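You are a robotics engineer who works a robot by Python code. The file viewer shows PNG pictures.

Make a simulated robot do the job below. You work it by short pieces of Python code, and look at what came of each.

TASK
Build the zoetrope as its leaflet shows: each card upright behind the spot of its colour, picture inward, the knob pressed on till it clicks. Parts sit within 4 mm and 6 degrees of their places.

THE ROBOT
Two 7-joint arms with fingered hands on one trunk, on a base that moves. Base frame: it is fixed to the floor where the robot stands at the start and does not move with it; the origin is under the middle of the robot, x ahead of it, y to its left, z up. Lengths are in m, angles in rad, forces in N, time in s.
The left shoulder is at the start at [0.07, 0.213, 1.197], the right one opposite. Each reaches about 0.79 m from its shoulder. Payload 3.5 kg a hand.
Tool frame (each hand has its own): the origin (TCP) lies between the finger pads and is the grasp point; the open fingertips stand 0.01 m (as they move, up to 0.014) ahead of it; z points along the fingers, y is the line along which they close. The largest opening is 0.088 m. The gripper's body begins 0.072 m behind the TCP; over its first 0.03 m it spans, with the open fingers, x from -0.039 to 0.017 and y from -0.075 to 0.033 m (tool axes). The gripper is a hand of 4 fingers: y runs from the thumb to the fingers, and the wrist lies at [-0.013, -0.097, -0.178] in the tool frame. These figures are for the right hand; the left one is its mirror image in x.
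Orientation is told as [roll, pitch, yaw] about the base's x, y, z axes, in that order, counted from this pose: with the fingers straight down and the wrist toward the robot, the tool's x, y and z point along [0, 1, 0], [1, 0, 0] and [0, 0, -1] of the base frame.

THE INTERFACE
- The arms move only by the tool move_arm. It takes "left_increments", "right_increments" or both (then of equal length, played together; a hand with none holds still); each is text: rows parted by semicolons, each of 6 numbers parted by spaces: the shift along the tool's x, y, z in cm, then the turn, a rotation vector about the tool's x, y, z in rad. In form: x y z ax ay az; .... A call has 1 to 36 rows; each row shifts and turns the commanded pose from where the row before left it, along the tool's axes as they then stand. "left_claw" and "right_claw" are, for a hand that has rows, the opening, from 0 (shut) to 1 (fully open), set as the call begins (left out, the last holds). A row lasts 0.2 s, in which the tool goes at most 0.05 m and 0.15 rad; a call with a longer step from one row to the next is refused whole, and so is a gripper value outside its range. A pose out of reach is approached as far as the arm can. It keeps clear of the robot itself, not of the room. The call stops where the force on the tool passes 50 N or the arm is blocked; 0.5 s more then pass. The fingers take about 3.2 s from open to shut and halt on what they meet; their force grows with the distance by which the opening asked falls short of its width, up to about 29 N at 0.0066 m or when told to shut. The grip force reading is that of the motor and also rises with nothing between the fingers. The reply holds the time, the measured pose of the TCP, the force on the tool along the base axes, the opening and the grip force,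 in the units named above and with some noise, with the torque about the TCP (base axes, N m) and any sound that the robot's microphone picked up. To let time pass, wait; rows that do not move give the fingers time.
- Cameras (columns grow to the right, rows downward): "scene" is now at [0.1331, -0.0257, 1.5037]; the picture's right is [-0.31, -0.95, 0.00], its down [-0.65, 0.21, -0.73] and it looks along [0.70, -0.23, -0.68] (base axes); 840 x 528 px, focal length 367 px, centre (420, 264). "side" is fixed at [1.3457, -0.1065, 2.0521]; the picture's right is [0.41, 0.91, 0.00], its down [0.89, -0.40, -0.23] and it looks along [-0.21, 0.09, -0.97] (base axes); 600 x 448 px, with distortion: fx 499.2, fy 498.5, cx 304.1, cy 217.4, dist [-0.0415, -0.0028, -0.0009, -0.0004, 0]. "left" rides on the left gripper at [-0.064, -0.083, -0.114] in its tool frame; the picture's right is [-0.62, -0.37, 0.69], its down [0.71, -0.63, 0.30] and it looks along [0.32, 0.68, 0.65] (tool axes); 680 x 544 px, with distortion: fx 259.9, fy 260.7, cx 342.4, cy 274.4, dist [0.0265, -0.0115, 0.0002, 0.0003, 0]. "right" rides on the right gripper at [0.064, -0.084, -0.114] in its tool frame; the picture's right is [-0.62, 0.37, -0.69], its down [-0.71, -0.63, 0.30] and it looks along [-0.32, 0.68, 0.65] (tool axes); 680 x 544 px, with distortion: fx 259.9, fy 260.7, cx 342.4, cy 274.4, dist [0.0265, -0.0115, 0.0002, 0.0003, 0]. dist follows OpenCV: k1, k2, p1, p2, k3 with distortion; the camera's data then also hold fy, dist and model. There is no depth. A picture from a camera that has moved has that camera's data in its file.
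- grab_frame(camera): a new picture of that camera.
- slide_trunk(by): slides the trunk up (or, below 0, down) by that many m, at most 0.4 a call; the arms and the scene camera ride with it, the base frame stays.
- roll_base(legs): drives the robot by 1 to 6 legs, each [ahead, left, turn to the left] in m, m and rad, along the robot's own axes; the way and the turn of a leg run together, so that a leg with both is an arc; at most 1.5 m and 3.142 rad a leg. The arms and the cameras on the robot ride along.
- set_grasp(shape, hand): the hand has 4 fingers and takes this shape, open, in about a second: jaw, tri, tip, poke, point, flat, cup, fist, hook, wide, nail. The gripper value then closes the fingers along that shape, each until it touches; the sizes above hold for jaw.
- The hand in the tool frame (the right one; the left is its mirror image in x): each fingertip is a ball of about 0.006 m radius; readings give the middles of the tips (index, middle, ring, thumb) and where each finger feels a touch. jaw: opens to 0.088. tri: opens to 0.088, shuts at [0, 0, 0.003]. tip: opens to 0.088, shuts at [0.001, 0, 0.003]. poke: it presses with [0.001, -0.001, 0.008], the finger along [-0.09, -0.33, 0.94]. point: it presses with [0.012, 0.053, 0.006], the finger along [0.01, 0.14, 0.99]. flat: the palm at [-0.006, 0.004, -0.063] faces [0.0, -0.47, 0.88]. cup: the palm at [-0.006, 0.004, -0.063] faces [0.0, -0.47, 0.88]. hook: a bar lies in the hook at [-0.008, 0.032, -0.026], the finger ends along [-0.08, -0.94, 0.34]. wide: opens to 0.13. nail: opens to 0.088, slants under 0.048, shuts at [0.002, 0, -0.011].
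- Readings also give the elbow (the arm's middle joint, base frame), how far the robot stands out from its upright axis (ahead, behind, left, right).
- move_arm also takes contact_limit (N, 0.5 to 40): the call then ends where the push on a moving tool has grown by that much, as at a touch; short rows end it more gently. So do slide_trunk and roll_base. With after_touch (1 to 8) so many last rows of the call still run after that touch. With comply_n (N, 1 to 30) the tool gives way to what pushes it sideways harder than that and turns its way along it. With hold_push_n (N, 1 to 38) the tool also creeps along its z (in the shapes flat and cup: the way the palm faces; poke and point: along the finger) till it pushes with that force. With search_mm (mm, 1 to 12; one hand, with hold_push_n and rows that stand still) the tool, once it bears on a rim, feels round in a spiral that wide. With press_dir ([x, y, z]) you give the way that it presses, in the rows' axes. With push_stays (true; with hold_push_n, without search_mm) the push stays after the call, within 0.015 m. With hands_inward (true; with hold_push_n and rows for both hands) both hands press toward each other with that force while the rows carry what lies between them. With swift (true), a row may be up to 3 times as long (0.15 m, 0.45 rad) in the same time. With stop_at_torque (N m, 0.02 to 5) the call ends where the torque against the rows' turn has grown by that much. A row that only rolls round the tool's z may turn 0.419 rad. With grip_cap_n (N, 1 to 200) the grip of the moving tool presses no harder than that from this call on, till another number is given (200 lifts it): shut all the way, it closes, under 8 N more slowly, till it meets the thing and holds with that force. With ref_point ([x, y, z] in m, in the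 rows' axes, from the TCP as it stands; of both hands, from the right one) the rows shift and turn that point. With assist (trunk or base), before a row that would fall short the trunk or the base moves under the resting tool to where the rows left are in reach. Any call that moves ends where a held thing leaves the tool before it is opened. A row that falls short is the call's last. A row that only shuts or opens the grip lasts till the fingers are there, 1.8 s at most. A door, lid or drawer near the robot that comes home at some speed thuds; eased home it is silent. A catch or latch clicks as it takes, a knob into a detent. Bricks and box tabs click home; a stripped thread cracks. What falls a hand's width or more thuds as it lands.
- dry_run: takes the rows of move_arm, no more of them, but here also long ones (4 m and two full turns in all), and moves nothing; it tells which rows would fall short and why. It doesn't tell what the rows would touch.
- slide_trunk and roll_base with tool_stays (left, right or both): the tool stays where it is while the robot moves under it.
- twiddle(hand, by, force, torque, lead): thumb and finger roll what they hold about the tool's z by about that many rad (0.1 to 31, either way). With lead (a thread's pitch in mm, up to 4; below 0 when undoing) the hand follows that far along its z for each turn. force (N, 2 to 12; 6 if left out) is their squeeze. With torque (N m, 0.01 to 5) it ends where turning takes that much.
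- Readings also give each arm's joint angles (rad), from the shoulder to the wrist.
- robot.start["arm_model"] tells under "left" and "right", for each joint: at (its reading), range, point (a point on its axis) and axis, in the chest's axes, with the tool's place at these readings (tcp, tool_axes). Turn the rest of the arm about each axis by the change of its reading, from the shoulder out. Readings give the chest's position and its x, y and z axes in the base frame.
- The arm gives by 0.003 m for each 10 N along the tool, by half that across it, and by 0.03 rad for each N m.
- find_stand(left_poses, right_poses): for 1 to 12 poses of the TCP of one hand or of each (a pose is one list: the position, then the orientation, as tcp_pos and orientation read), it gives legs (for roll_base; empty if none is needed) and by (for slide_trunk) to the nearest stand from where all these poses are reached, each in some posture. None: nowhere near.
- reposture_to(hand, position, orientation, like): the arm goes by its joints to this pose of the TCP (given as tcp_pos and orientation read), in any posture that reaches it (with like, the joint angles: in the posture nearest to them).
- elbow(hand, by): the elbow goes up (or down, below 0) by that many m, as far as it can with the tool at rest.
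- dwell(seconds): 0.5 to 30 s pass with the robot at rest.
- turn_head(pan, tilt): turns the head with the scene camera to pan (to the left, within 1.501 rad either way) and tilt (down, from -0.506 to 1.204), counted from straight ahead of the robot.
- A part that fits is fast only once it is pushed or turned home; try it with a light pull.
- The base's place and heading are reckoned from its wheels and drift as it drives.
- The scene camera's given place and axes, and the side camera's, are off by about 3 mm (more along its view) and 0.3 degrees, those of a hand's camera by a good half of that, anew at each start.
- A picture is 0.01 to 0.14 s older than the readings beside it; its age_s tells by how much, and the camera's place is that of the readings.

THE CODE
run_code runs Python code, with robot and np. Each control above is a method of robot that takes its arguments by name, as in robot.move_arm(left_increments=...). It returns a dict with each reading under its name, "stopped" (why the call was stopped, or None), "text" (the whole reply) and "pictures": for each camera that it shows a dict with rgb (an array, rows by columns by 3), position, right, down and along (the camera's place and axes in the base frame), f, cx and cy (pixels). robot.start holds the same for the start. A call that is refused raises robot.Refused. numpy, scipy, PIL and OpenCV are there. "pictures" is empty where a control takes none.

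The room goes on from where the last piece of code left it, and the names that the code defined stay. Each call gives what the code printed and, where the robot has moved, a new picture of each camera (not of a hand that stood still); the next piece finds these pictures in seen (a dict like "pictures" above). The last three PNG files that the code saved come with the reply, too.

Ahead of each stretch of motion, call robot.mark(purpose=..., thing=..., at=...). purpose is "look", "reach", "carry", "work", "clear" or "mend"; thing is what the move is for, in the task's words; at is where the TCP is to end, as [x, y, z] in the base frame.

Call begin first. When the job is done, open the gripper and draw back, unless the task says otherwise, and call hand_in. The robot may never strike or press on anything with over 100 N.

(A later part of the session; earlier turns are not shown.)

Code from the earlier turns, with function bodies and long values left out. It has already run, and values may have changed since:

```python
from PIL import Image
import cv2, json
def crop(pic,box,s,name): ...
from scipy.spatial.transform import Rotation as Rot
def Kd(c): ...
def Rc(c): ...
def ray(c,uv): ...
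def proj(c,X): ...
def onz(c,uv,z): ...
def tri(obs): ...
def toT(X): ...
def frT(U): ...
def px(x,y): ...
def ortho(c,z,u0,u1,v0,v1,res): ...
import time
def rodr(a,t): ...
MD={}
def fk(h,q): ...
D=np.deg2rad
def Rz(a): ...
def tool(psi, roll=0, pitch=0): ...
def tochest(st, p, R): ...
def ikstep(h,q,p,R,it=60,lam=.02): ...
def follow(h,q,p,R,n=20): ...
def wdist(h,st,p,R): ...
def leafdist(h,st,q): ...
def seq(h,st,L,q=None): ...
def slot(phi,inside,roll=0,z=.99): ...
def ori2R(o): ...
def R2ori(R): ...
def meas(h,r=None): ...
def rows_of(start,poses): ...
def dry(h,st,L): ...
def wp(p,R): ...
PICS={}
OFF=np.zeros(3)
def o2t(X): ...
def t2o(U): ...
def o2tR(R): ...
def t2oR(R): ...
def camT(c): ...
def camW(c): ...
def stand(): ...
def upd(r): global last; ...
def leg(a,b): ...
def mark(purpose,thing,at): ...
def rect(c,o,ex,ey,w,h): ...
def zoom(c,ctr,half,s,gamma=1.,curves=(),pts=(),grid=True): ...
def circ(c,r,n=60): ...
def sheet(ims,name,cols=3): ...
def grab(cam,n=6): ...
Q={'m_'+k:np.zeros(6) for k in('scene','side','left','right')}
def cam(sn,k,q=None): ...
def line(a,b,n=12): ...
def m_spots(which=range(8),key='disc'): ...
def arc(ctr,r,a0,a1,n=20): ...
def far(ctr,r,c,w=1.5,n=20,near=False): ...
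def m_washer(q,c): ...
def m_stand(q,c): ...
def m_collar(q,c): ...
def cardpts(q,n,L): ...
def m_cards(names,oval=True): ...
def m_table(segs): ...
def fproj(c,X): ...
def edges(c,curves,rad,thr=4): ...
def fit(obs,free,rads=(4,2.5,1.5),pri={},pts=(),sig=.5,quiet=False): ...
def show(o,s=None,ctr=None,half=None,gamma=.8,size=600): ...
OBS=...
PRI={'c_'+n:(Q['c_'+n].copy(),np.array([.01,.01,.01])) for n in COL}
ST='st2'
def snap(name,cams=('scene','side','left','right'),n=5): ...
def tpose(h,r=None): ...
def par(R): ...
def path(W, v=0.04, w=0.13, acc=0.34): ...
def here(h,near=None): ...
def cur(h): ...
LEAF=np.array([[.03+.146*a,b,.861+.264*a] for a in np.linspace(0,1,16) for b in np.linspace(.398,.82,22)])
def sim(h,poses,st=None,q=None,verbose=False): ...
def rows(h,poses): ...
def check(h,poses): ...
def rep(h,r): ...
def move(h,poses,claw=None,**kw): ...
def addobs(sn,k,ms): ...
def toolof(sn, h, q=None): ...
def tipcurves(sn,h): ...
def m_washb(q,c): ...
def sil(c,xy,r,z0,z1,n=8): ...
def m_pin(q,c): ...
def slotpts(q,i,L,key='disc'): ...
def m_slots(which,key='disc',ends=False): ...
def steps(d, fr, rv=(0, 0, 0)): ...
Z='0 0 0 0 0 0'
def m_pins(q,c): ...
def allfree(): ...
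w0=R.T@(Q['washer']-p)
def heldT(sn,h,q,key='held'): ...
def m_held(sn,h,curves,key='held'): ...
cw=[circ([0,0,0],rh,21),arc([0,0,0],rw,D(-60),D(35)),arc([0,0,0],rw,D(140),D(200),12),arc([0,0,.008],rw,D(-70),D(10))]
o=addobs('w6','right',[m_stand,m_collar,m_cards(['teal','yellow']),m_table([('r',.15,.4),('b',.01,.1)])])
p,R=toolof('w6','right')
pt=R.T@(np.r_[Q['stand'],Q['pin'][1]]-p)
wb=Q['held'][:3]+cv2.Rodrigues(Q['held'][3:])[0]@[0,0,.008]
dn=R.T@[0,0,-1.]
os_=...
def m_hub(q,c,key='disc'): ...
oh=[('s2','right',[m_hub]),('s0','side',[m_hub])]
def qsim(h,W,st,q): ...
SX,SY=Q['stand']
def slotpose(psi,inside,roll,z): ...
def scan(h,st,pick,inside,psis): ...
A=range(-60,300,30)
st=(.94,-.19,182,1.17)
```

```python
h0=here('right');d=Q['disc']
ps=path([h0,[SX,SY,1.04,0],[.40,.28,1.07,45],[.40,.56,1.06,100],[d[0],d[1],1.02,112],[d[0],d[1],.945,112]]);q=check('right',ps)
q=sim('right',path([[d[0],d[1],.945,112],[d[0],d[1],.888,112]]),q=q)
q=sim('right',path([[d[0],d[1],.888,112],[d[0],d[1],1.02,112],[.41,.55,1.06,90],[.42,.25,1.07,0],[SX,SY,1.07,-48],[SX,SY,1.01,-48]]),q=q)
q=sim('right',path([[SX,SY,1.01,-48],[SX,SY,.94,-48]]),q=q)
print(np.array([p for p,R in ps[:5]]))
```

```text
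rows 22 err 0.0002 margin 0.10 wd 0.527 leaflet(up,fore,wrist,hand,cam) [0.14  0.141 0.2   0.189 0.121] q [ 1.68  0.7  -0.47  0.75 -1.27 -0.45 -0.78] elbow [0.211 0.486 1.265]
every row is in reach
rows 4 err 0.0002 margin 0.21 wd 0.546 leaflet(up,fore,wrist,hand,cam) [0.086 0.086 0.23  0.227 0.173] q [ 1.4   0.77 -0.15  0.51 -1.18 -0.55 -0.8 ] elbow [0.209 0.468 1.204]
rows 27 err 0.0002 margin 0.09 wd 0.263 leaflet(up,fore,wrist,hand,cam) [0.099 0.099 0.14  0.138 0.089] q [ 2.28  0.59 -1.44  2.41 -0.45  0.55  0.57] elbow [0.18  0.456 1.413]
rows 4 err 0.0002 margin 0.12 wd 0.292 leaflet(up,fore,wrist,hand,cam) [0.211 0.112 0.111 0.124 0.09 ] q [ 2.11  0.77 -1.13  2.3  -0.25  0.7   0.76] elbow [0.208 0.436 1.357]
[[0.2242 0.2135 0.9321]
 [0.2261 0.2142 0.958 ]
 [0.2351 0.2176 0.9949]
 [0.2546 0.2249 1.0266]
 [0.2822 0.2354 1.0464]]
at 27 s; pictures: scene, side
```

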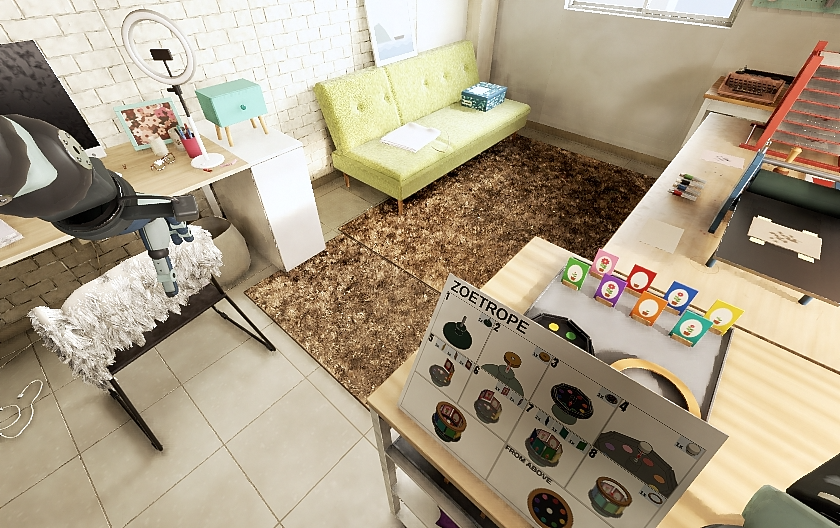

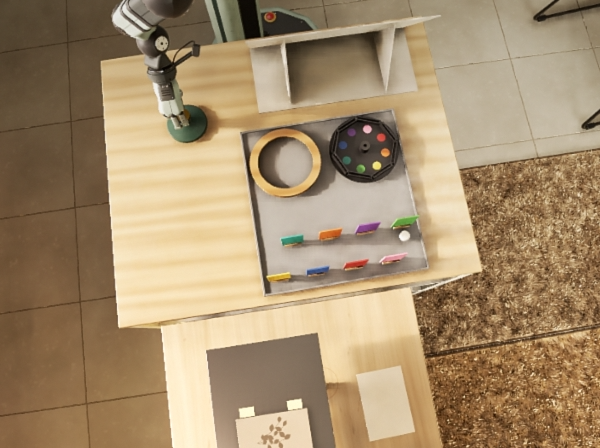

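```python
for a,b in[(75,-85),(85,-75),(95,-65)]:
    print(a,b)
    ps=path([h0,[SX,SY,1.04,0],[.40,.28,1.07,35],[.40,.56,1.06,a-10],[d[0],d[1],1.02,a],[d[0],d[1],.945,a]]);q=sim('right',ps)
    q=sim('right',path([[d[0],d[1],.945,a],[d[0],d[1],.888,a]]),q=q)
    q=sim('right',path([[d[0],d[1],.888,a],[d[0],d[1],1.0,a],[.41,.55,1.04,a-20],[.43,.22,1.04,-20],[SX+.03,SY,1.04,b+5],[SX,SY,1.01,b]]),q=q)
    q=sim('right',path([[SX,SY,1.01,b],[SX,SY,.94,b]]),q=q)
c=cam('w1','side');Image.fromarray(zoom(c,(315,115),115,5)).save('a.png')
for n,k,uv in[('s1','scene',(484.5,278.5))]: pass
X,e=tri([(cam('w5','scene'),(728,434)),(cam('s1','right'),(227,220)),(cam('s0','side'),(246,42)),(cam('s0','left'),(396,120.5))]);print('leaflet corner',X,e)
```

```text
75 -85
rows 20 err 0.0001 margin 0.18 wd 0.469 leaflet(up,fore,wrist,hand,cam) [0.199 0.154 0.17  0.171 0.105] q [ 1.89  0.42 -0.76  1.39 -1.01  0.11 -0.53] elbow [0.175 0.55  1.33 ]
rows 4 err 0.0002 margin 0.47 wd 0.489 leaflet(up,fore,wrist,hand,cam) [0.158 0.12  0.168 0.171 0.124] q [ 1.72  0.46 -0.65  1.26 -0.96  0.17 -0.52] elbow [0.185 0.546 1.284]
rows 26 err 0.0000 margin 0.23 wd 0.298 leaflet(up,fore,wrist,hand,cam) [0.168 0.129 0.113 0.113 0.109] q [ 2.24  0.47 -1.21  2.28 -0.05  0.03  1.41] elbow [0.167 0.494 1.415]
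rows 4 err 0.0000 margin 0.25 wd 0.323 leaflet(up,fore,wrist,hand,cam) [0.214 0.075 0.074 0.094 0.142] q [ 2.05  0.63 -0.97  2.18  0.03  0.14  1.55] elbow [0.198 0.48  1.358]
85 -75
rows 20 err 0.0001 margin 0.18 wd 0.484 leaflet(up,fore,wrist,hand,cam) [0.188 0.158 0.187 0.188 0.117] q [ 1.86  0.49 -0.73  1.26 -1.09 -0.   -0.64] elbow [0.187 0.535 1.319]
rows 4 err 0.0001 margin 0.39 wd 0.504 leaflet(up,fore,wrist,hand,cam) [0.146 0.123 0.186 0.189 0.136] q [ 1.68  0.53 -0.61  1.12 -1.04  0.04 -0.63] elbow [0.194 0.529 1.271]
rows 26 err 0.0000 margin 0.18 wd 0.285 leaflet(up,fore,wrist,hand,cam) [0.157 0.131 0.115 0.115 0.12 ] q [ 2.25  0.49 -1.24  2.33 -0.09  0.19  1.24] elbow [0.168 0.489 1.416]
rows 4 err 0.0001 margin 0.20 wd 0.311 leaflet(up,fore,wrist,hand,cam) [0.213 0.075 0.074 0.096 0.124] q [ 2.06  0.64 -0.99  2.23  0.02  0.31  1.4 ] elbow [0.2   0.475 1.357]
95 -65
rows 20 err 0.0001 margin 0.18 wd 0.500 leaflet(up,fore,wrist,hand,cam) [0.175 0.159 0.2   0.188 0.12 ] q [ 1.81  0.56 -0.68  1.11 -1.16 -0.14 -0.72] elbow [0.196 0.519 1.304]
rows 4 err 0.0001 margin 0.31 wd 0.519 leaflet(up,fore,wrist,hand,cam) [0.131 0.12  0.204 0.205 0.148] q [ 1.62  0.6  -0.55  0.95 -1.11 -0.11 -0.7 ] elbow [0.202 0.511 1.255]
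rows 27 err 0.0001 margin 0.14 wd 0.274 leaflet(up,fore,wrist,hand,cam) [0.142 0.129 0.121 0.12  0.108] q [ 2.27  0.51 -1.29  2.37 -0.16  0.34  1.03] elbow [0.17  0.478 1.419]
rows 4 err 0.0001 margin 0.16 wd 0.302 leaflet(up,fore,wrist,hand,cam) [0.213 0.082 0.082 0.104 0.109] q [ 2.08  0.68 -1.01  2.26 -0.02  0.47  1.21] elbow [0.203 0.463 1.358]
leaflet corner [0.1793 0.399  1.122 ] [array([-1. ,  0.9]), array([-0.9, -0.8]), array([-0.9,  0.7]), array([-1.8, -0.6])]
at 27 s; pictures: a.png
```

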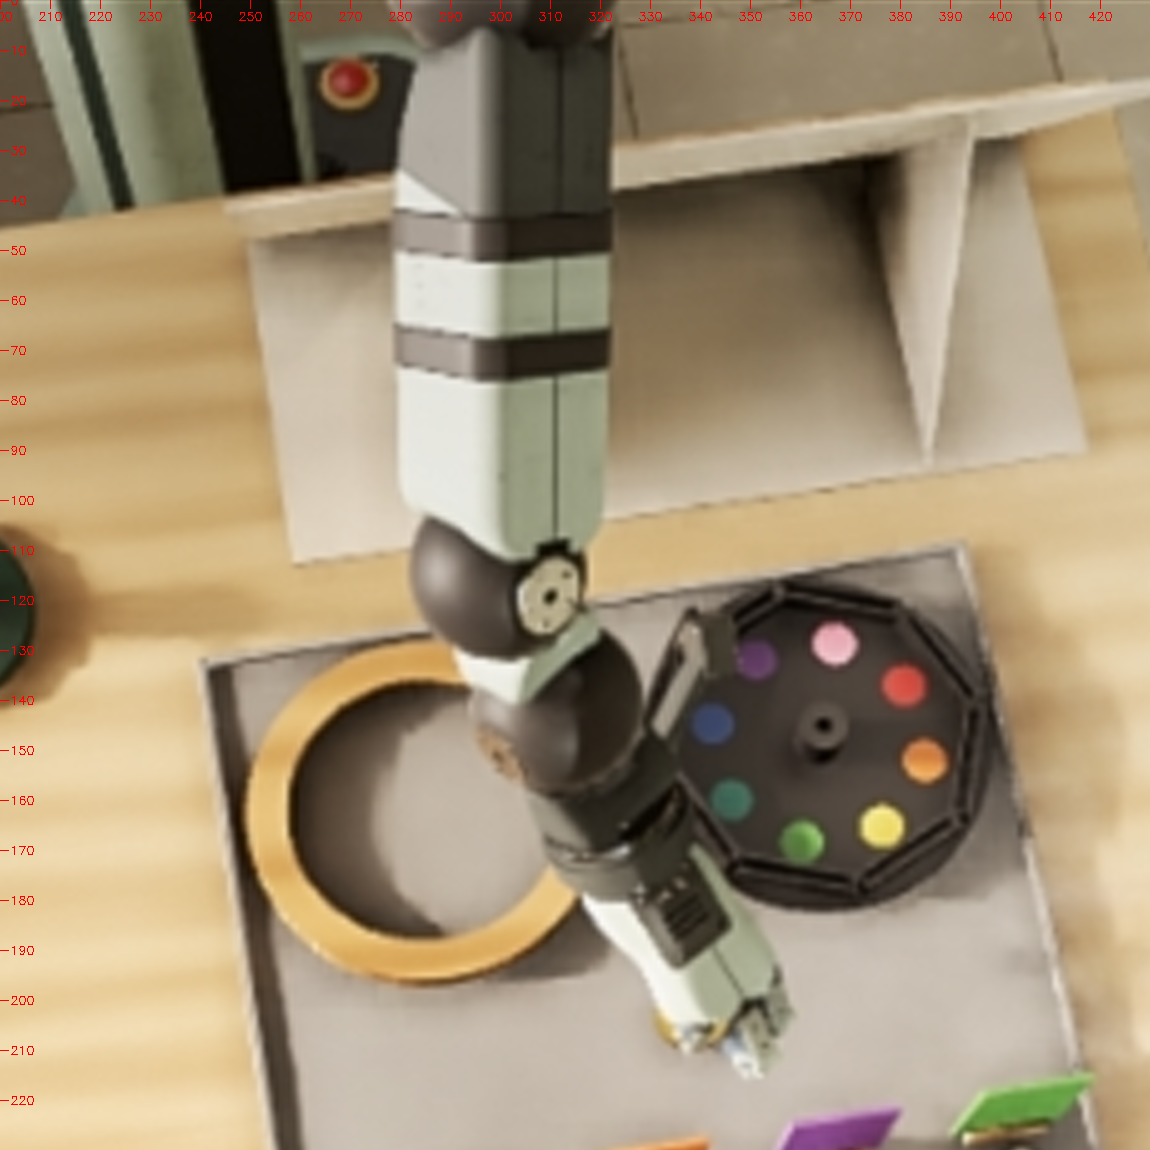

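```python
LEAF=LEAF+[.003,0,-.002]
mark('clear','washer',[SX,SY,.98])
r=move('right',Z,claw=.52)
a=97;h0=here('right')
ps=path([h0,[h0[0],h0[1],1.04,0],[.40,.28,1.07,35],[.40,.56,1.06,a-10],[d[0],d[1],1.02,a],[d[0],d[1],.945,a]]);q=check('right',ps)
mark('reach','disc with the spots',[d[0],d[1],.888])
r=move('right',ps)
s=snap('d1',('right','scene','side'))
o=addobs('d1','right',[m_spots(),m_hub,m_table([('l',.3,.7)])]);fit([o],['e_d1right'],rads=(6,3,1.5))
Image.fromarray(show(o,size=1200,gamma=.6)).save('a.png')
```

```text
t 28.0 stop None at [ 0.2237  0.2134  0.9187  0.0843 -0.2865 -0.1719] F [ 0.6424  1.0185 -0.3   ] T [0.01, 0.01, -0.01] gap 0.0447 grip 0.0 
  q [2.599, 1.227, -1.738, 2.1, -1.185, 0.581, -0.869] elbow [0.1924 0.2904 1.3331] {'left_mean force': [-0.13, 0.16, -0.1], 'right_mean force': [0.09, 0.0, 0.38], "right joints allow a turn about the tool's z of": [3.491, -3.316]}
rows 20 err 0.0001 margin 0.19 wd 0.503 leaflet(up,fore,wrist,hand,cam) [0.174 0.158 0.2   0.186 0.12 ] q [ 1.8   0.57 -0.67  1.07 -1.17 -0.17 -0.73] elbow [0.198 0.516 1.301]
every row is in reach
t 33.0 stop None at [ 0.3653  0.6483  0.9484 96.5147  0.1146 -0.3438] F [-1.1273  0.2986  0.3   ] T [0.03, -0.03, 0.0] gap 0.0449 grip 0.0 
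  q [1.869, 0.623, -0.599, 1.122, -1.098, -0.244, -0.808] elbow [0.2024 0.5025 1.3118] {"right joints allow a turn about the tool's z of": [3.491, -0.349]}
d1/right:178,0.20
e_d1right [-0.0006 -0.0007 -0.0004  0.0005  0.0001 -0.0002] +- [0.0002 0.0002 0.0002 0.001  0.0011 0.0008]
at 33 s; pictures: scene, right, side, a.png
```

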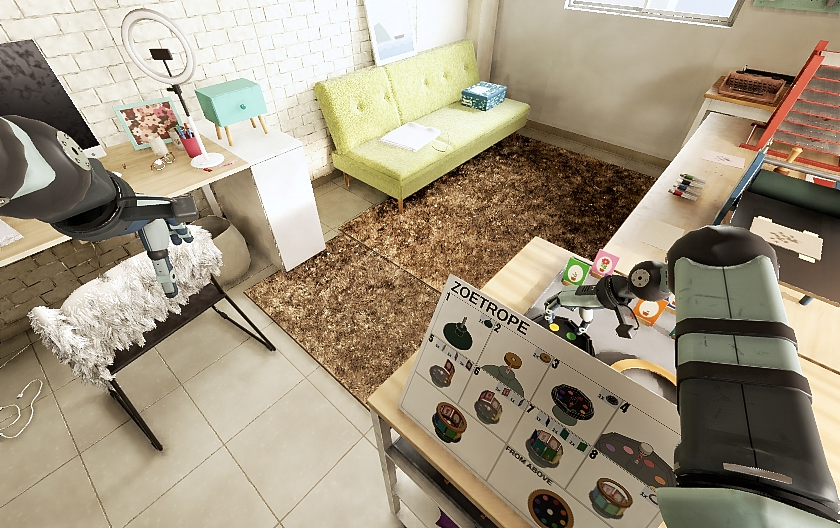

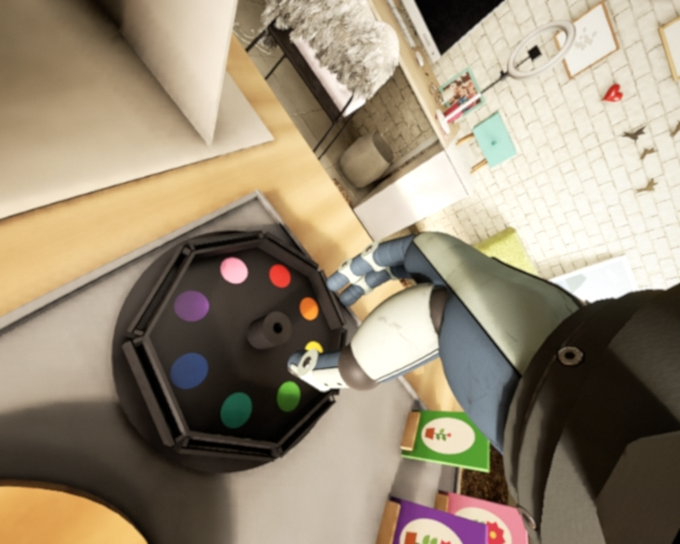

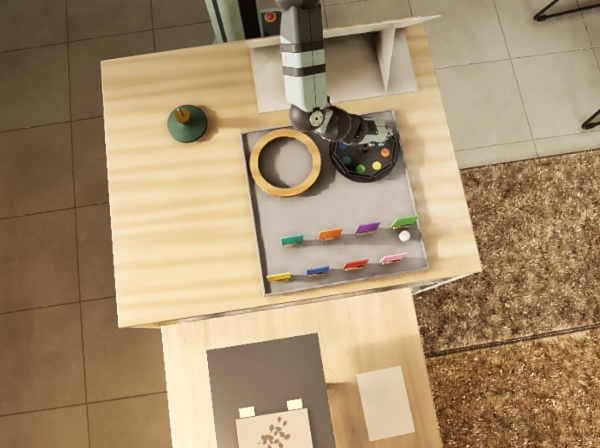

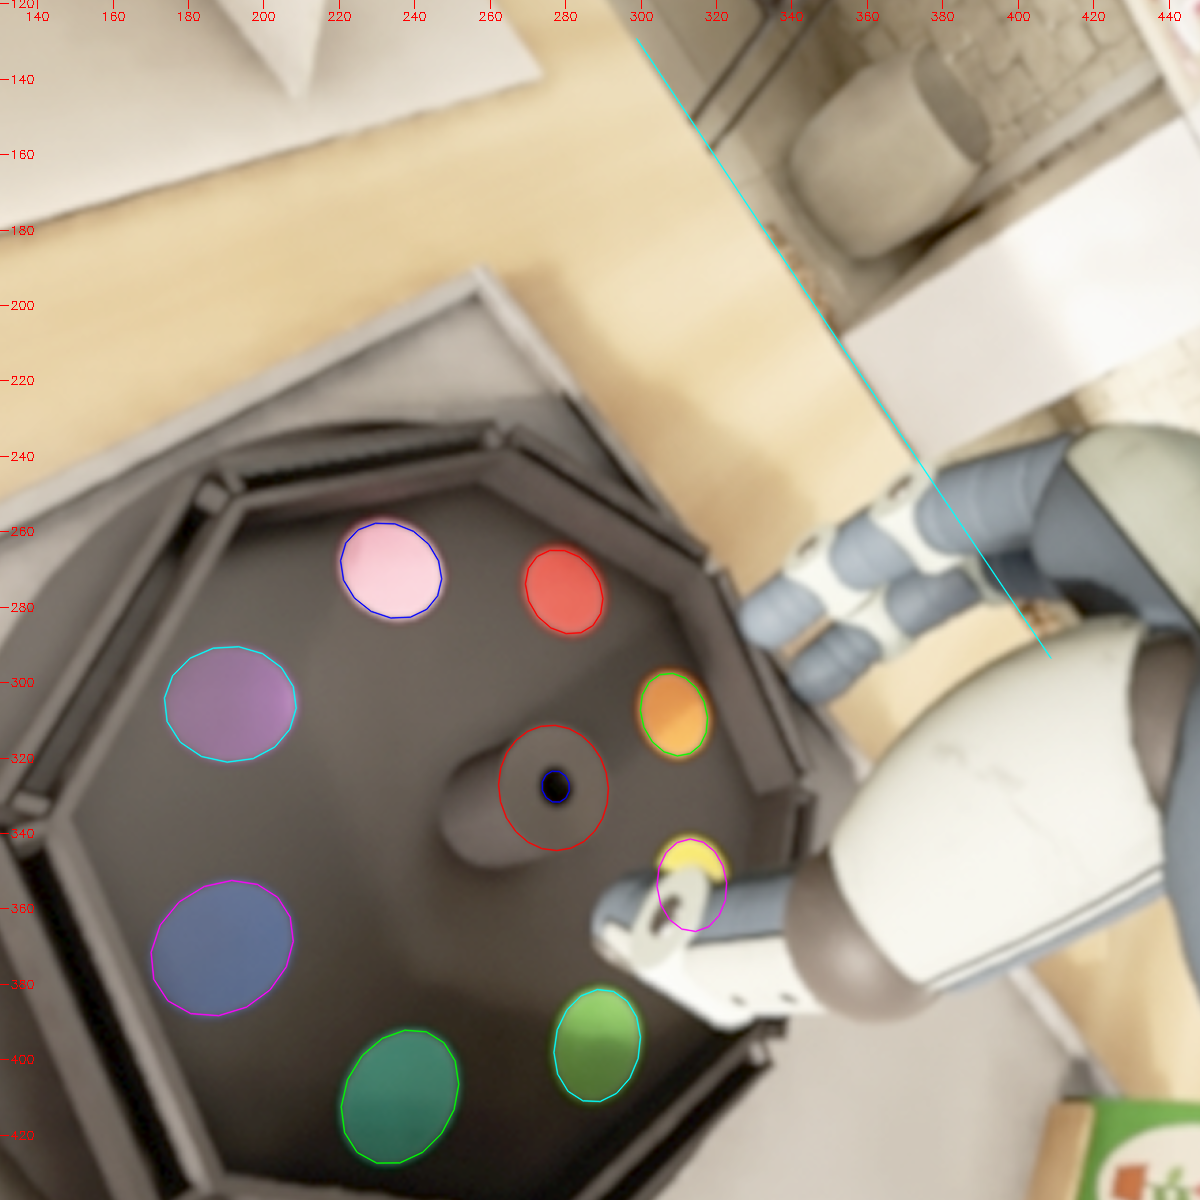

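```python
o=addobs('d1','right',[m_spots([0,2,3,4,5,6,7]),m_hub,m_table([('l',.2,.48)]),m_cards(['green'])])
fit([('d1','right',[m_slots([4,5,6,7])]),('w1','right',[m_slots([0,1,7])])],['slot'],pri={'slot':(Q['slot'].copy(),np.array([1,1,1,1e-5]))},rads=(2.5,1.5))
o=addobs('d1','right',o[2]+[m_slots([4,5,6,7],ends=True)])
addobs('w1','right',[m_washer,m_spots([0,1,7]),m_cards(['green','teal']),m_table([('l',.55,.95)]),m_slots([0,1,7],ends=True)])
PRI['pin']=(Q['pin'].copy(),np.array([.001,.0001]))
t=time.time();fit(OBS,allfree()+['slot'],pri=PRI,rads=(2,1.5),quiet=True);print(time.time()-t)
for k in('st2','disc','spot','slot','hub','stand','collar','foot','cardsz','table','m_right','e_d1right'):print(k,Q[k])
OFF[:]=Q[ST]
p,R=toolof('d1','right');hb=R.T@(Q['disc'][:3]+[0,0,Q['hub'][1]]-p);print('hub top in tool',hb,par(R))
Image.fromarray(show(o,size=1200,gamma=.6,ctr=(235,350),half=130)).save('a.png')
```

```text
d1/right:76,0.49 w1/right:59,0.32
slot [0.0748 0.0022 0.012  0.0265] +- [0.     0.     0.0002 0.    ]
41.17123508453369
st2 [0.0093 0.0059 0.0059]
disc [ 0.3599  0.6491  0.8713 -0.3328]
spot [0.0541 0.0106]
slot [0.0748 0.0022 0.0116 0.0264]
hub [0.012  0.0238 0.0037]
stand [0.2217 0.2132]
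collar [0.9079 0.018 ]
foot [0.8675 0.0517]
cardsz [0.0252 0.865  0.9511]
table [ 0.0034 -0.0007  0.7055  0.8788  0.8593  0.003 ]
m_right [-0.0006  0.0018 -0.0043 -0.0002  0.0024 -0.0018]
e_d1right [-0.0003 -0.0002  0.0001  0.0009  0.0007  0.0006]
hub top in tool [0.0036 0.0016 0.0535] [96.5466  0.1918 -0.3262]
at 33 s; pictures: a.png
```

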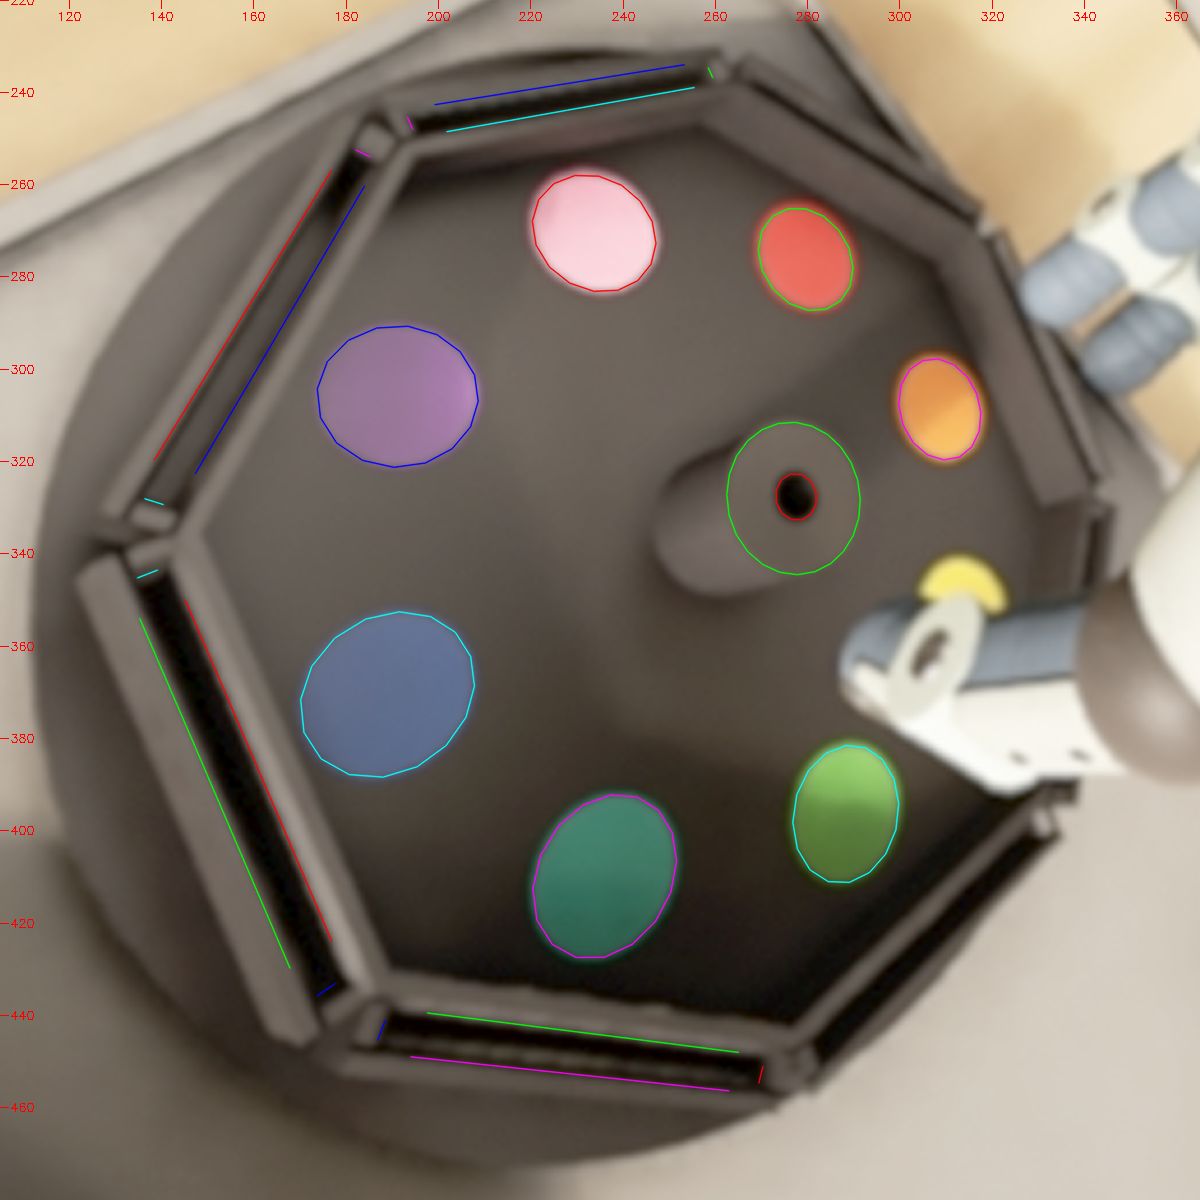

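```python
def rel(p,R,p2,R2): return R.T@(np.array(p2)-p),Rot.from_matrix(R.T@R2).as_rotvec()
R2=tool(96.5);p2=Q['disc'][:3]+[0,0,Q['hub'][1]]-R2@[-.0008,-.001,-.007]
dd,rv=rel(p,R,p2,R2);print(dd,rv)
r=move('right',steps(dd,[1,2,2,1,.5],rv))
s=snap('d2',('right',))
r=move('right',Z,claw=0,grip_cap_n=20);print(r['right_fingertips'])
s=snap('d3',('right',))
sheet([zoom(cam(n,'right'),(290,320),110,3.6,gamma=.6) for n in('d2','d3')],'a.png')
```

```text
[0.0044 0.0026 0.0605] [ 0.0057 -0.0034  0.0008]
t 34.3 stop None at [ 0.3591  0.6503  0.8879 96.5954  0.0573  0.2292] F [-0.2347  0.4527 -0.7   ] T [-0.02, -0.05, 0.03] gap 0.0449 grip 0.0 
  q [1.672, 0.644, -0.471, 1.014, -1.049, -0.185, -0.824] elbow [0.2039 0.5093 1.267 ] {"right joints allow a turn about the tool's z of": [3.316, -0.175]}
t 36.4 stop None at [ 0.359   0.6501  0.888  96.5954  0.0573  0.2292] F [0.218  0.6874 0.2   ] T [-0.01, 0.0, -0.04] gap 0.0149 grip 15.0 
  q [1.674, 0.644, -0.471, 1.016, -1.049, -0.185, -0.824] elbow [0.2039 0.5093 1.267 ] {'left_mean force': [-0.08, 0.12, -0.14], 'right_mean force': [0.19, -0.13, 0.13], 'right_touch': [[0.0041, 0.0081, 0.0033], [-0.0071, 0.0103, 0.0028], None, [0.0002, -0.0119, 0.0021]], "right joints allow a turn about the tool's z of": [3.316, -0.175]}
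[[0.0078, 0.0097, 0.0037], [-0.0072, 0.0134, 0.0036], [-0.0213, -0.006, -0.0504], [0.0003, -0.0157, 0.0015]]
at 36 s; pictures: scene, right, side, a.png
```

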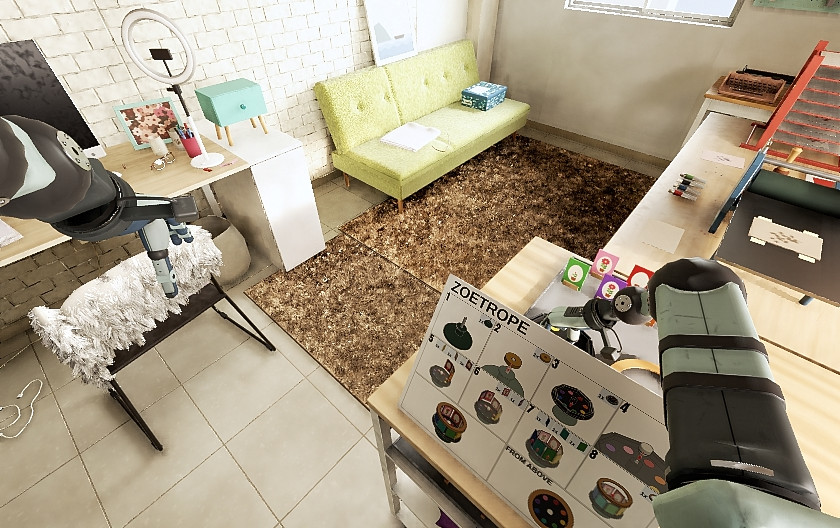

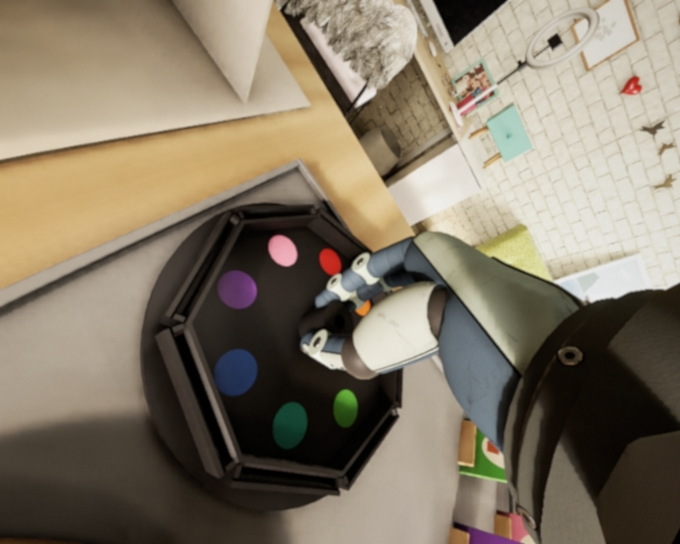

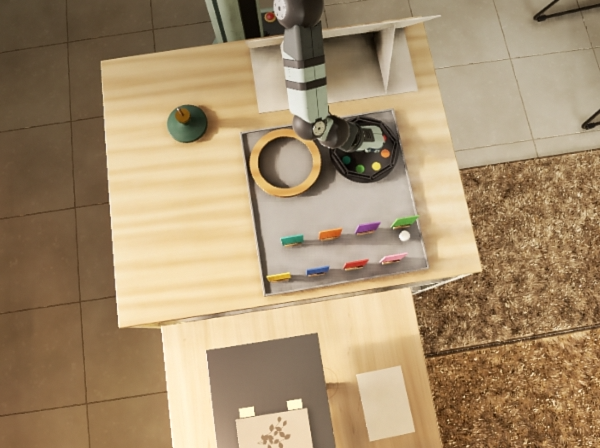

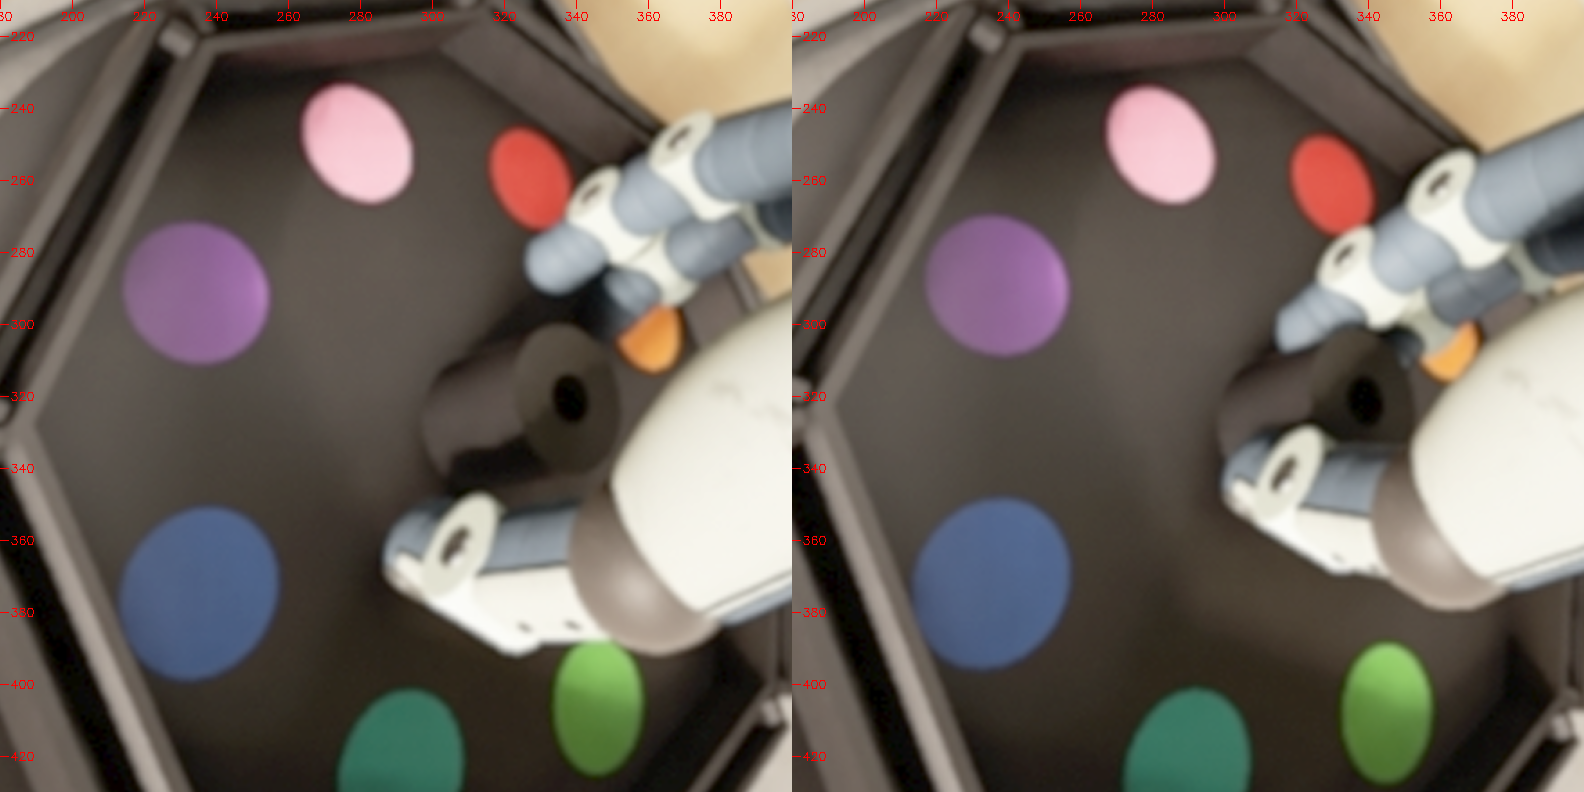

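```python
o=addobs('d2','right',[m_spots([0,4,5,6,7]),m_hub,m_table([('l',.2,.45)])]);fit([o],['e_d2right'],rads=(5,2.5,1.5))
p,R=toolof('d2','right');print('hub top in tool',R.T@(Q['disc'][:3]+[0,0,Q['hub'][1]]-p),par(R))
mark('carry','disc with the spots',[SX,SY,.94])
r=move('right',steps([0,0,-.075],[.4,.9,1.6,2.2,1.6,.8]));print(r['right_fingertips'])
s=snap('d4',('right',))
def spotcurves(which): return [circ([Q['spot'][0]*np.cos(i*np.pi/4),Q['spot'][0]*np.sin(i*np.pi/4),0],Q['spot'][1],21) for i in which]
Q['held']=np.r_[R.T@(Q['disc'][:3]-p),Rot.from_matrix(R.T@Rz(Q['disc'][3]-.04)).as_rotvec()]
for sn in('d3','d4'):
    oh=(sn,'right',[m_held(sn,'right',spotcurves([0,4,5,6,7]))]);fit([oh],['held'],rads=(6,3,1.5))
    print('axis in tool',cv2.Rodrigues(Q['held'][3:])[0][:,2])
Image.fromarray(show(oh,size=900,gamma=.6)).save('a.png')
```

```text
d2/right:127,0.18
e_d2right [-0.0003 -0.0014  0.0009  0.0012  0.0007 -0.0001] +- [0.0002 0.0001 0.0002 0.0008 0.001  0.0009]
hub top in tool [-0.0028 -0.0011 -0.0075] [96.6054 -0.0299  0.1567]
t 38.1 stop None at [ 0.3578  0.65    0.9649 96.5954  0.0573  0.2292] F [ 0.2753 -0.2328 -1.9   ] T [0.01, -0.01, 0.02] gap 0.0141 grip 20.3 
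  q [1.937, 0.581, -0.644, 1.206, -1.094, -0.237, -0.824] elbow [0.1945 0.5115 1.331 ] {'right_touch': [[0.0041, 0.0086, 0.0035], [-0.006, 0.0097, 0.0034], None, [0.0, -0.0124, 0.0019]], "right joints allow a turn about the tool's z of": [3.665, -0.349]}
[[0.0065, 0.0097, 0.0034], [-0.0072, 0.0134, 0.0036], [-0.0203, -0.0031, -0.0549], [0.0005, -0.0148, 0.0017]]
d3/right:105,0.12
held [-0.0036 -0.0009  0.0161  0.7449 -3.0485  0.009 ] +- [0.0001 0.0001 0.0001 0.0023 0.002  0.0058]
axis in tool [-0.0019 -0.0064 -1.    ]
d4/right:105,0.11
held [-0.0032 -0.0007  0.0162  0.7895 -3.0066  0.0083] +- [0.0001 0.0001 0.0002 0.0023 0.0019 0.0057]
axis in tool [-0.0306 -0.0136 -0.9994]
at 38 s; pictures: scene, right, side, a.png
```

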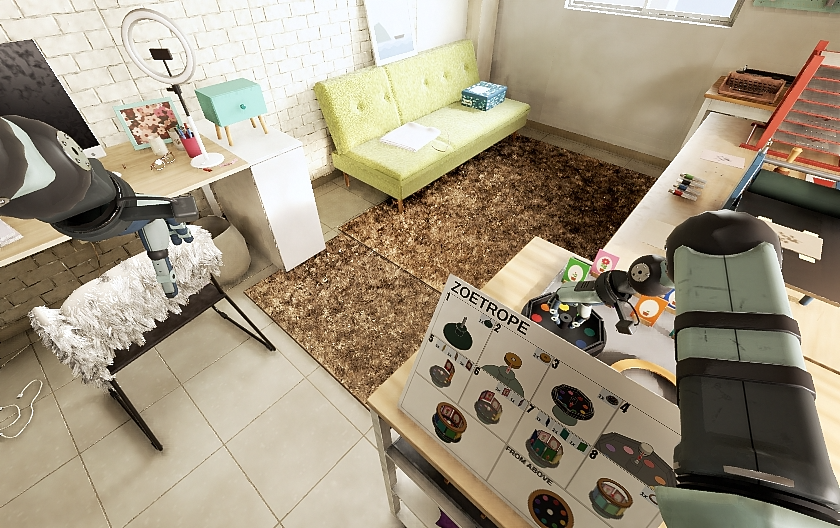

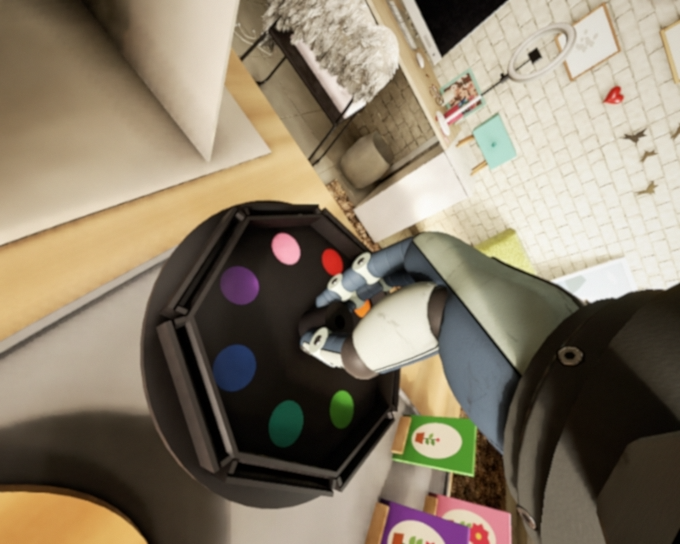

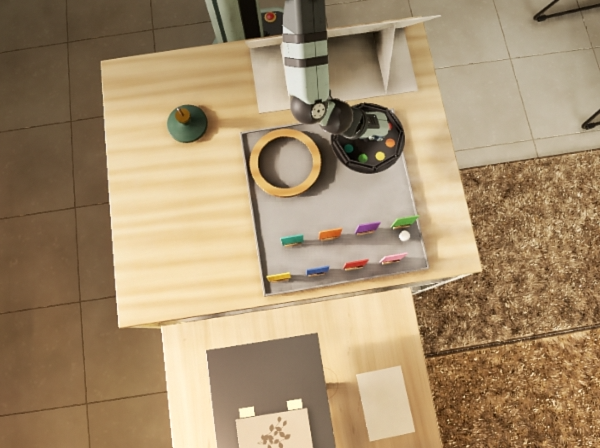

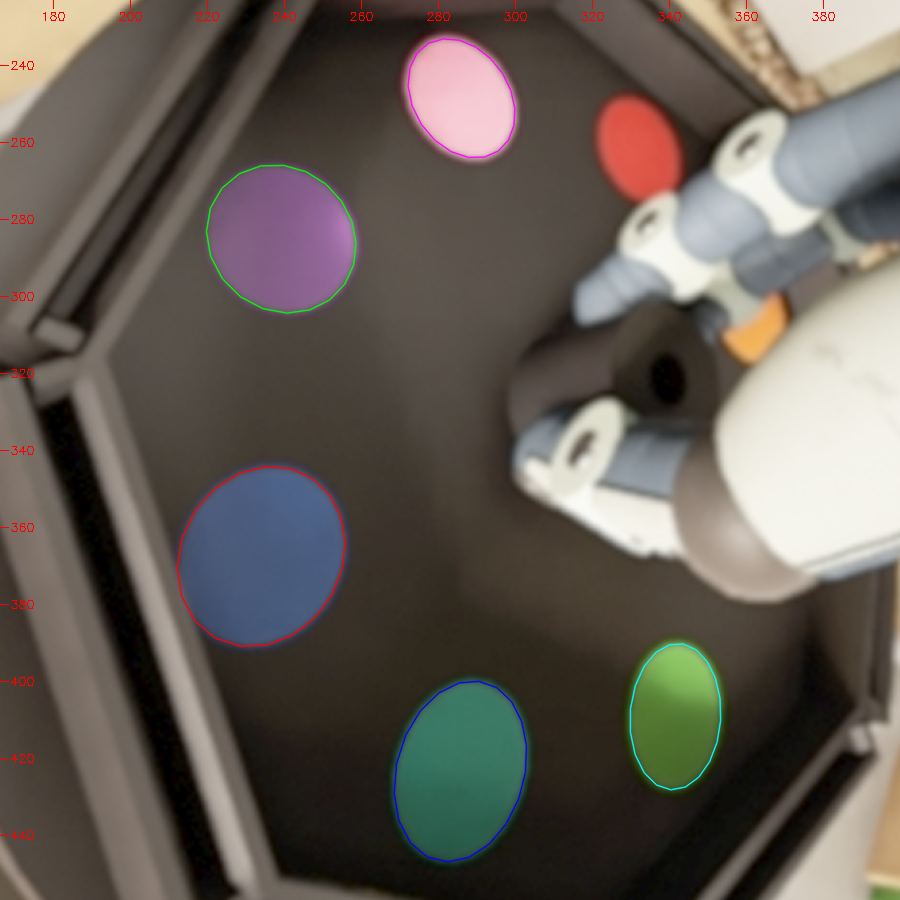

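```python
def level(psi,axis_tool):
    # tool rotation near yaw psi which makes the held axis point straight up
    R=tool(psi);a=R@axis_tool;k=np.cross(a,[0,0,1.]);s=np.linalg.norm(k)
    return rodr(k/s,np.arctan2(s,a[2]))@R
SX,SY=Q['stand'];Rh=cv2.Rodrigues(Q['held'][3:])[0];bot=Q['held'][:3]+Rh@[0,0,-.0068]
R2=level(-52,Rh[:,2]);p2=np.array([SX,SY,Q['pin'][1]+.02])-R2@bot;a2=par(R2);print(p2,a2)
h0=here('right')
ps=path([h0,[.365,.64,1.03,92],[.41,.53,1.04,70],[.43,.22,1.04,-10],[p2[0]+.01,p2[1],1.04,*a2],[*p2,*a2]],v=.035,w=.12);q=check('right',ps)
sim('right',path([[*p2,*a2],[*(p2-[0,0,.056]),*a2]]),q=q)
r=move('right',ps)
s=snap('d5',('right','side'),8)
```

```text
[0.2252 0.2147 0.9946] [-51.9881  -1.755    0.779 ]
rows 26 err 0.0001 margin 0.15 wd 0.276 leaflet(up,fore,wrist,hand,cam) [0.203 0.144 0.126 0.125 0.093] q [ 2.38  0.62 -1.3   2.36 -0.16  0.49  0.73] elbow [0.177 0.439 1.425]
every row is in reach
rows 4 err 0.0001 margin 0.16 wd 0.300 leaflet(up,fore,wrist,hand,cam) [0.228 0.101 0.1   0.114 0.095] q [ 2.24  0.79 -1.08  2.27 -0.02  0.59  0.86] elbow [0.203 0.421 1.377]
t 43.8 stop None at [  0.2236   0.2152   0.9907 -51.9557  -1.6615   0.5732] F [ 0.3862 -0.6171 -2.    ] T [0.0, -0.04, 0.04] gap 0.0136 grip 20.2 
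  q [2.367, 0.644, -1.328, 2.365, -0.197, 0.515, 0.707] elbow [0.1783 0.4404 1.4169] {'right_touch': [[0.0049, 0.0073, 0.0025], [-0.0073, 0.0098, 0.0036], None, [-0.0013, -0.0104, 0.0026]], "right joints allow a turn about the tool's z of": [2.618, -2.269]}
at 44 s; pictures: scene, right, side
```

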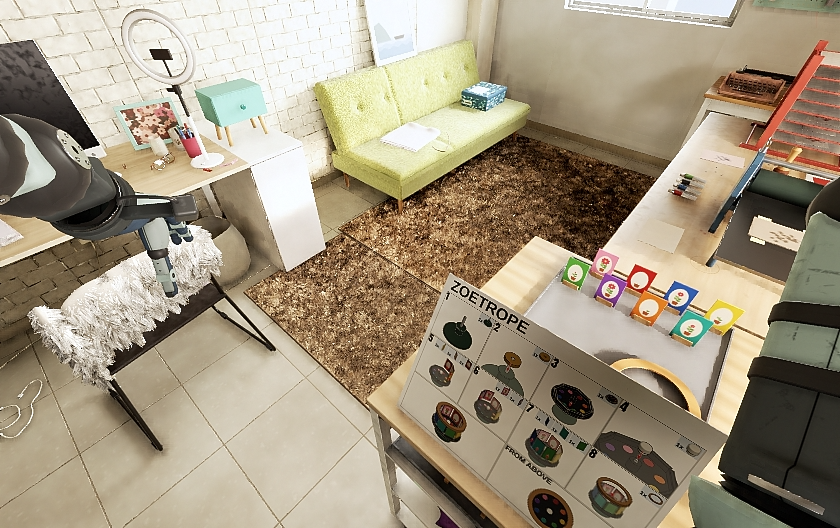

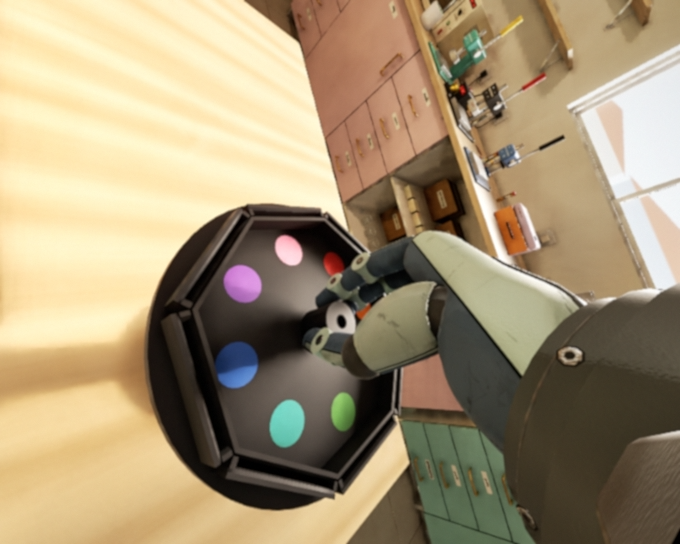

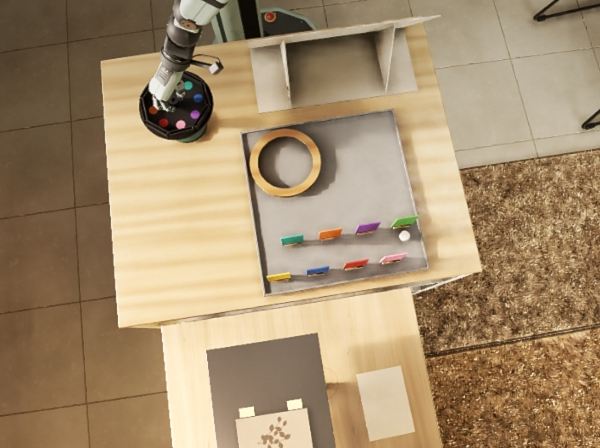

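```python
for n in('w1','w5','d1','d5'):
    a,b=[PICS[k]['side']['rgb'].mean(2)[300:440,100:560].astype(np.float32) for k in('s0',n)]
    print(n,cv2.findTransformECC(a,b,np.eye(2,3,dtype=np.float32),cv2.MOTION_TRANSLATION)[1][:,2])
oh=addobs('d5','right',[m_table([('r',.02,.08),('r',.42,.95),('f',.01,.08),('b',.01,.1)])])
fit([oh],['e_d5right'],rads=(4,2,1.5))
oh2=('d5','right',oh[2]+[m_held('d5','right',spotcurves([0,4,5,6,7]))]);os_=('d5','side',[m_held('d5','right',spotcurves([3,4,5,6,7]))])
fit([oh2],['held'],rads=(6,3,1.5))
def report():
    pd,Rd=heldT('d5','right',Q);print('disc bottom - pin top',pd+Rd@[0,0,-.0068]-[*Q['stand'],Q['pin'][1]],'axis',Rd[:,2],'angle',np.rad2deg(np.arctan2(Rd[1,0],Rd[0,0])))
report()
fit([oh2,os_],['held','e_d5right'],rads=(2,1.5));report()
# where the side camera alone sees washer and pin
Q['x_w']=np.r_[Q['stand']];Q['x_p']=np.r_[Q['stand']]
ow=('d1','side',[lambda q,c:[circ([*q['x_w'],.9159],.0177,30)[:],]]);ow=('d1','side',[lambda q,c:[far([*q['x_w'],.9159],.0177,c,1.6),far([*q['x_w'],.9079],.0177,c,1.4,near=True)]+sil(c,q['x_w'],.0035,.93,.948)])
fit([ow],['x_w'],rads=(1.5,1.2));print(Q['stand'])
sheet([show(oh2),show(os_),show(ow)],'a.png')
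```

```text
w1 [-0.0124 -0.0129]
w5 [-0.0136 -0.0151]
d1 [-0.011  -0.0113]
d5 [-0.011  -0.0158]
d5/right:40,0.08
e_d5right [ 0.0012 -0.0009 -0.0003 -0.0002 -0.001   0.0004] +- [0.0006 0.0005 0.0004 0.0011 0.0007 0.0009]
d5/right:145,0.08
held [-0.0044 -0.0003  0.0162  0.8468 -3.0159 -0.0278] +- [0.0001 0.0001 0.0001 0.0022 0.0019 0.0054]
disc bottom - pin top [-0.0011 -0.0019  0.0157] axis [ 0.0256 -0.0101  0.9996] angle -173.4164510347906
d5/right:145,0.09 d5/side:105,0.12
held [-0.0044 -0.0003  0.0161  0.8455 -3.0152 -0.0294] +- [0.0001 0.0001 0.0001 0.0022 0.0018 0.0052]
e_d5right [ 0.0002  0.0001  0.0001 -0.0005 -0.001   0.0007] +- [0.0003 0.0002 0.0004 0.001  0.0006 0.0009]
disc bottom - pin top [-0.002  -0.0009  0.0162] axis [ 0.0251 -0.0111  0.9996] angle -173.36252187469364
d1/side:56,0.22
x_w [0.2215 0.2137] +- [0.0004 0.0003]
[0.2217 0.2132]
at 44 s; pictures: a.png
```

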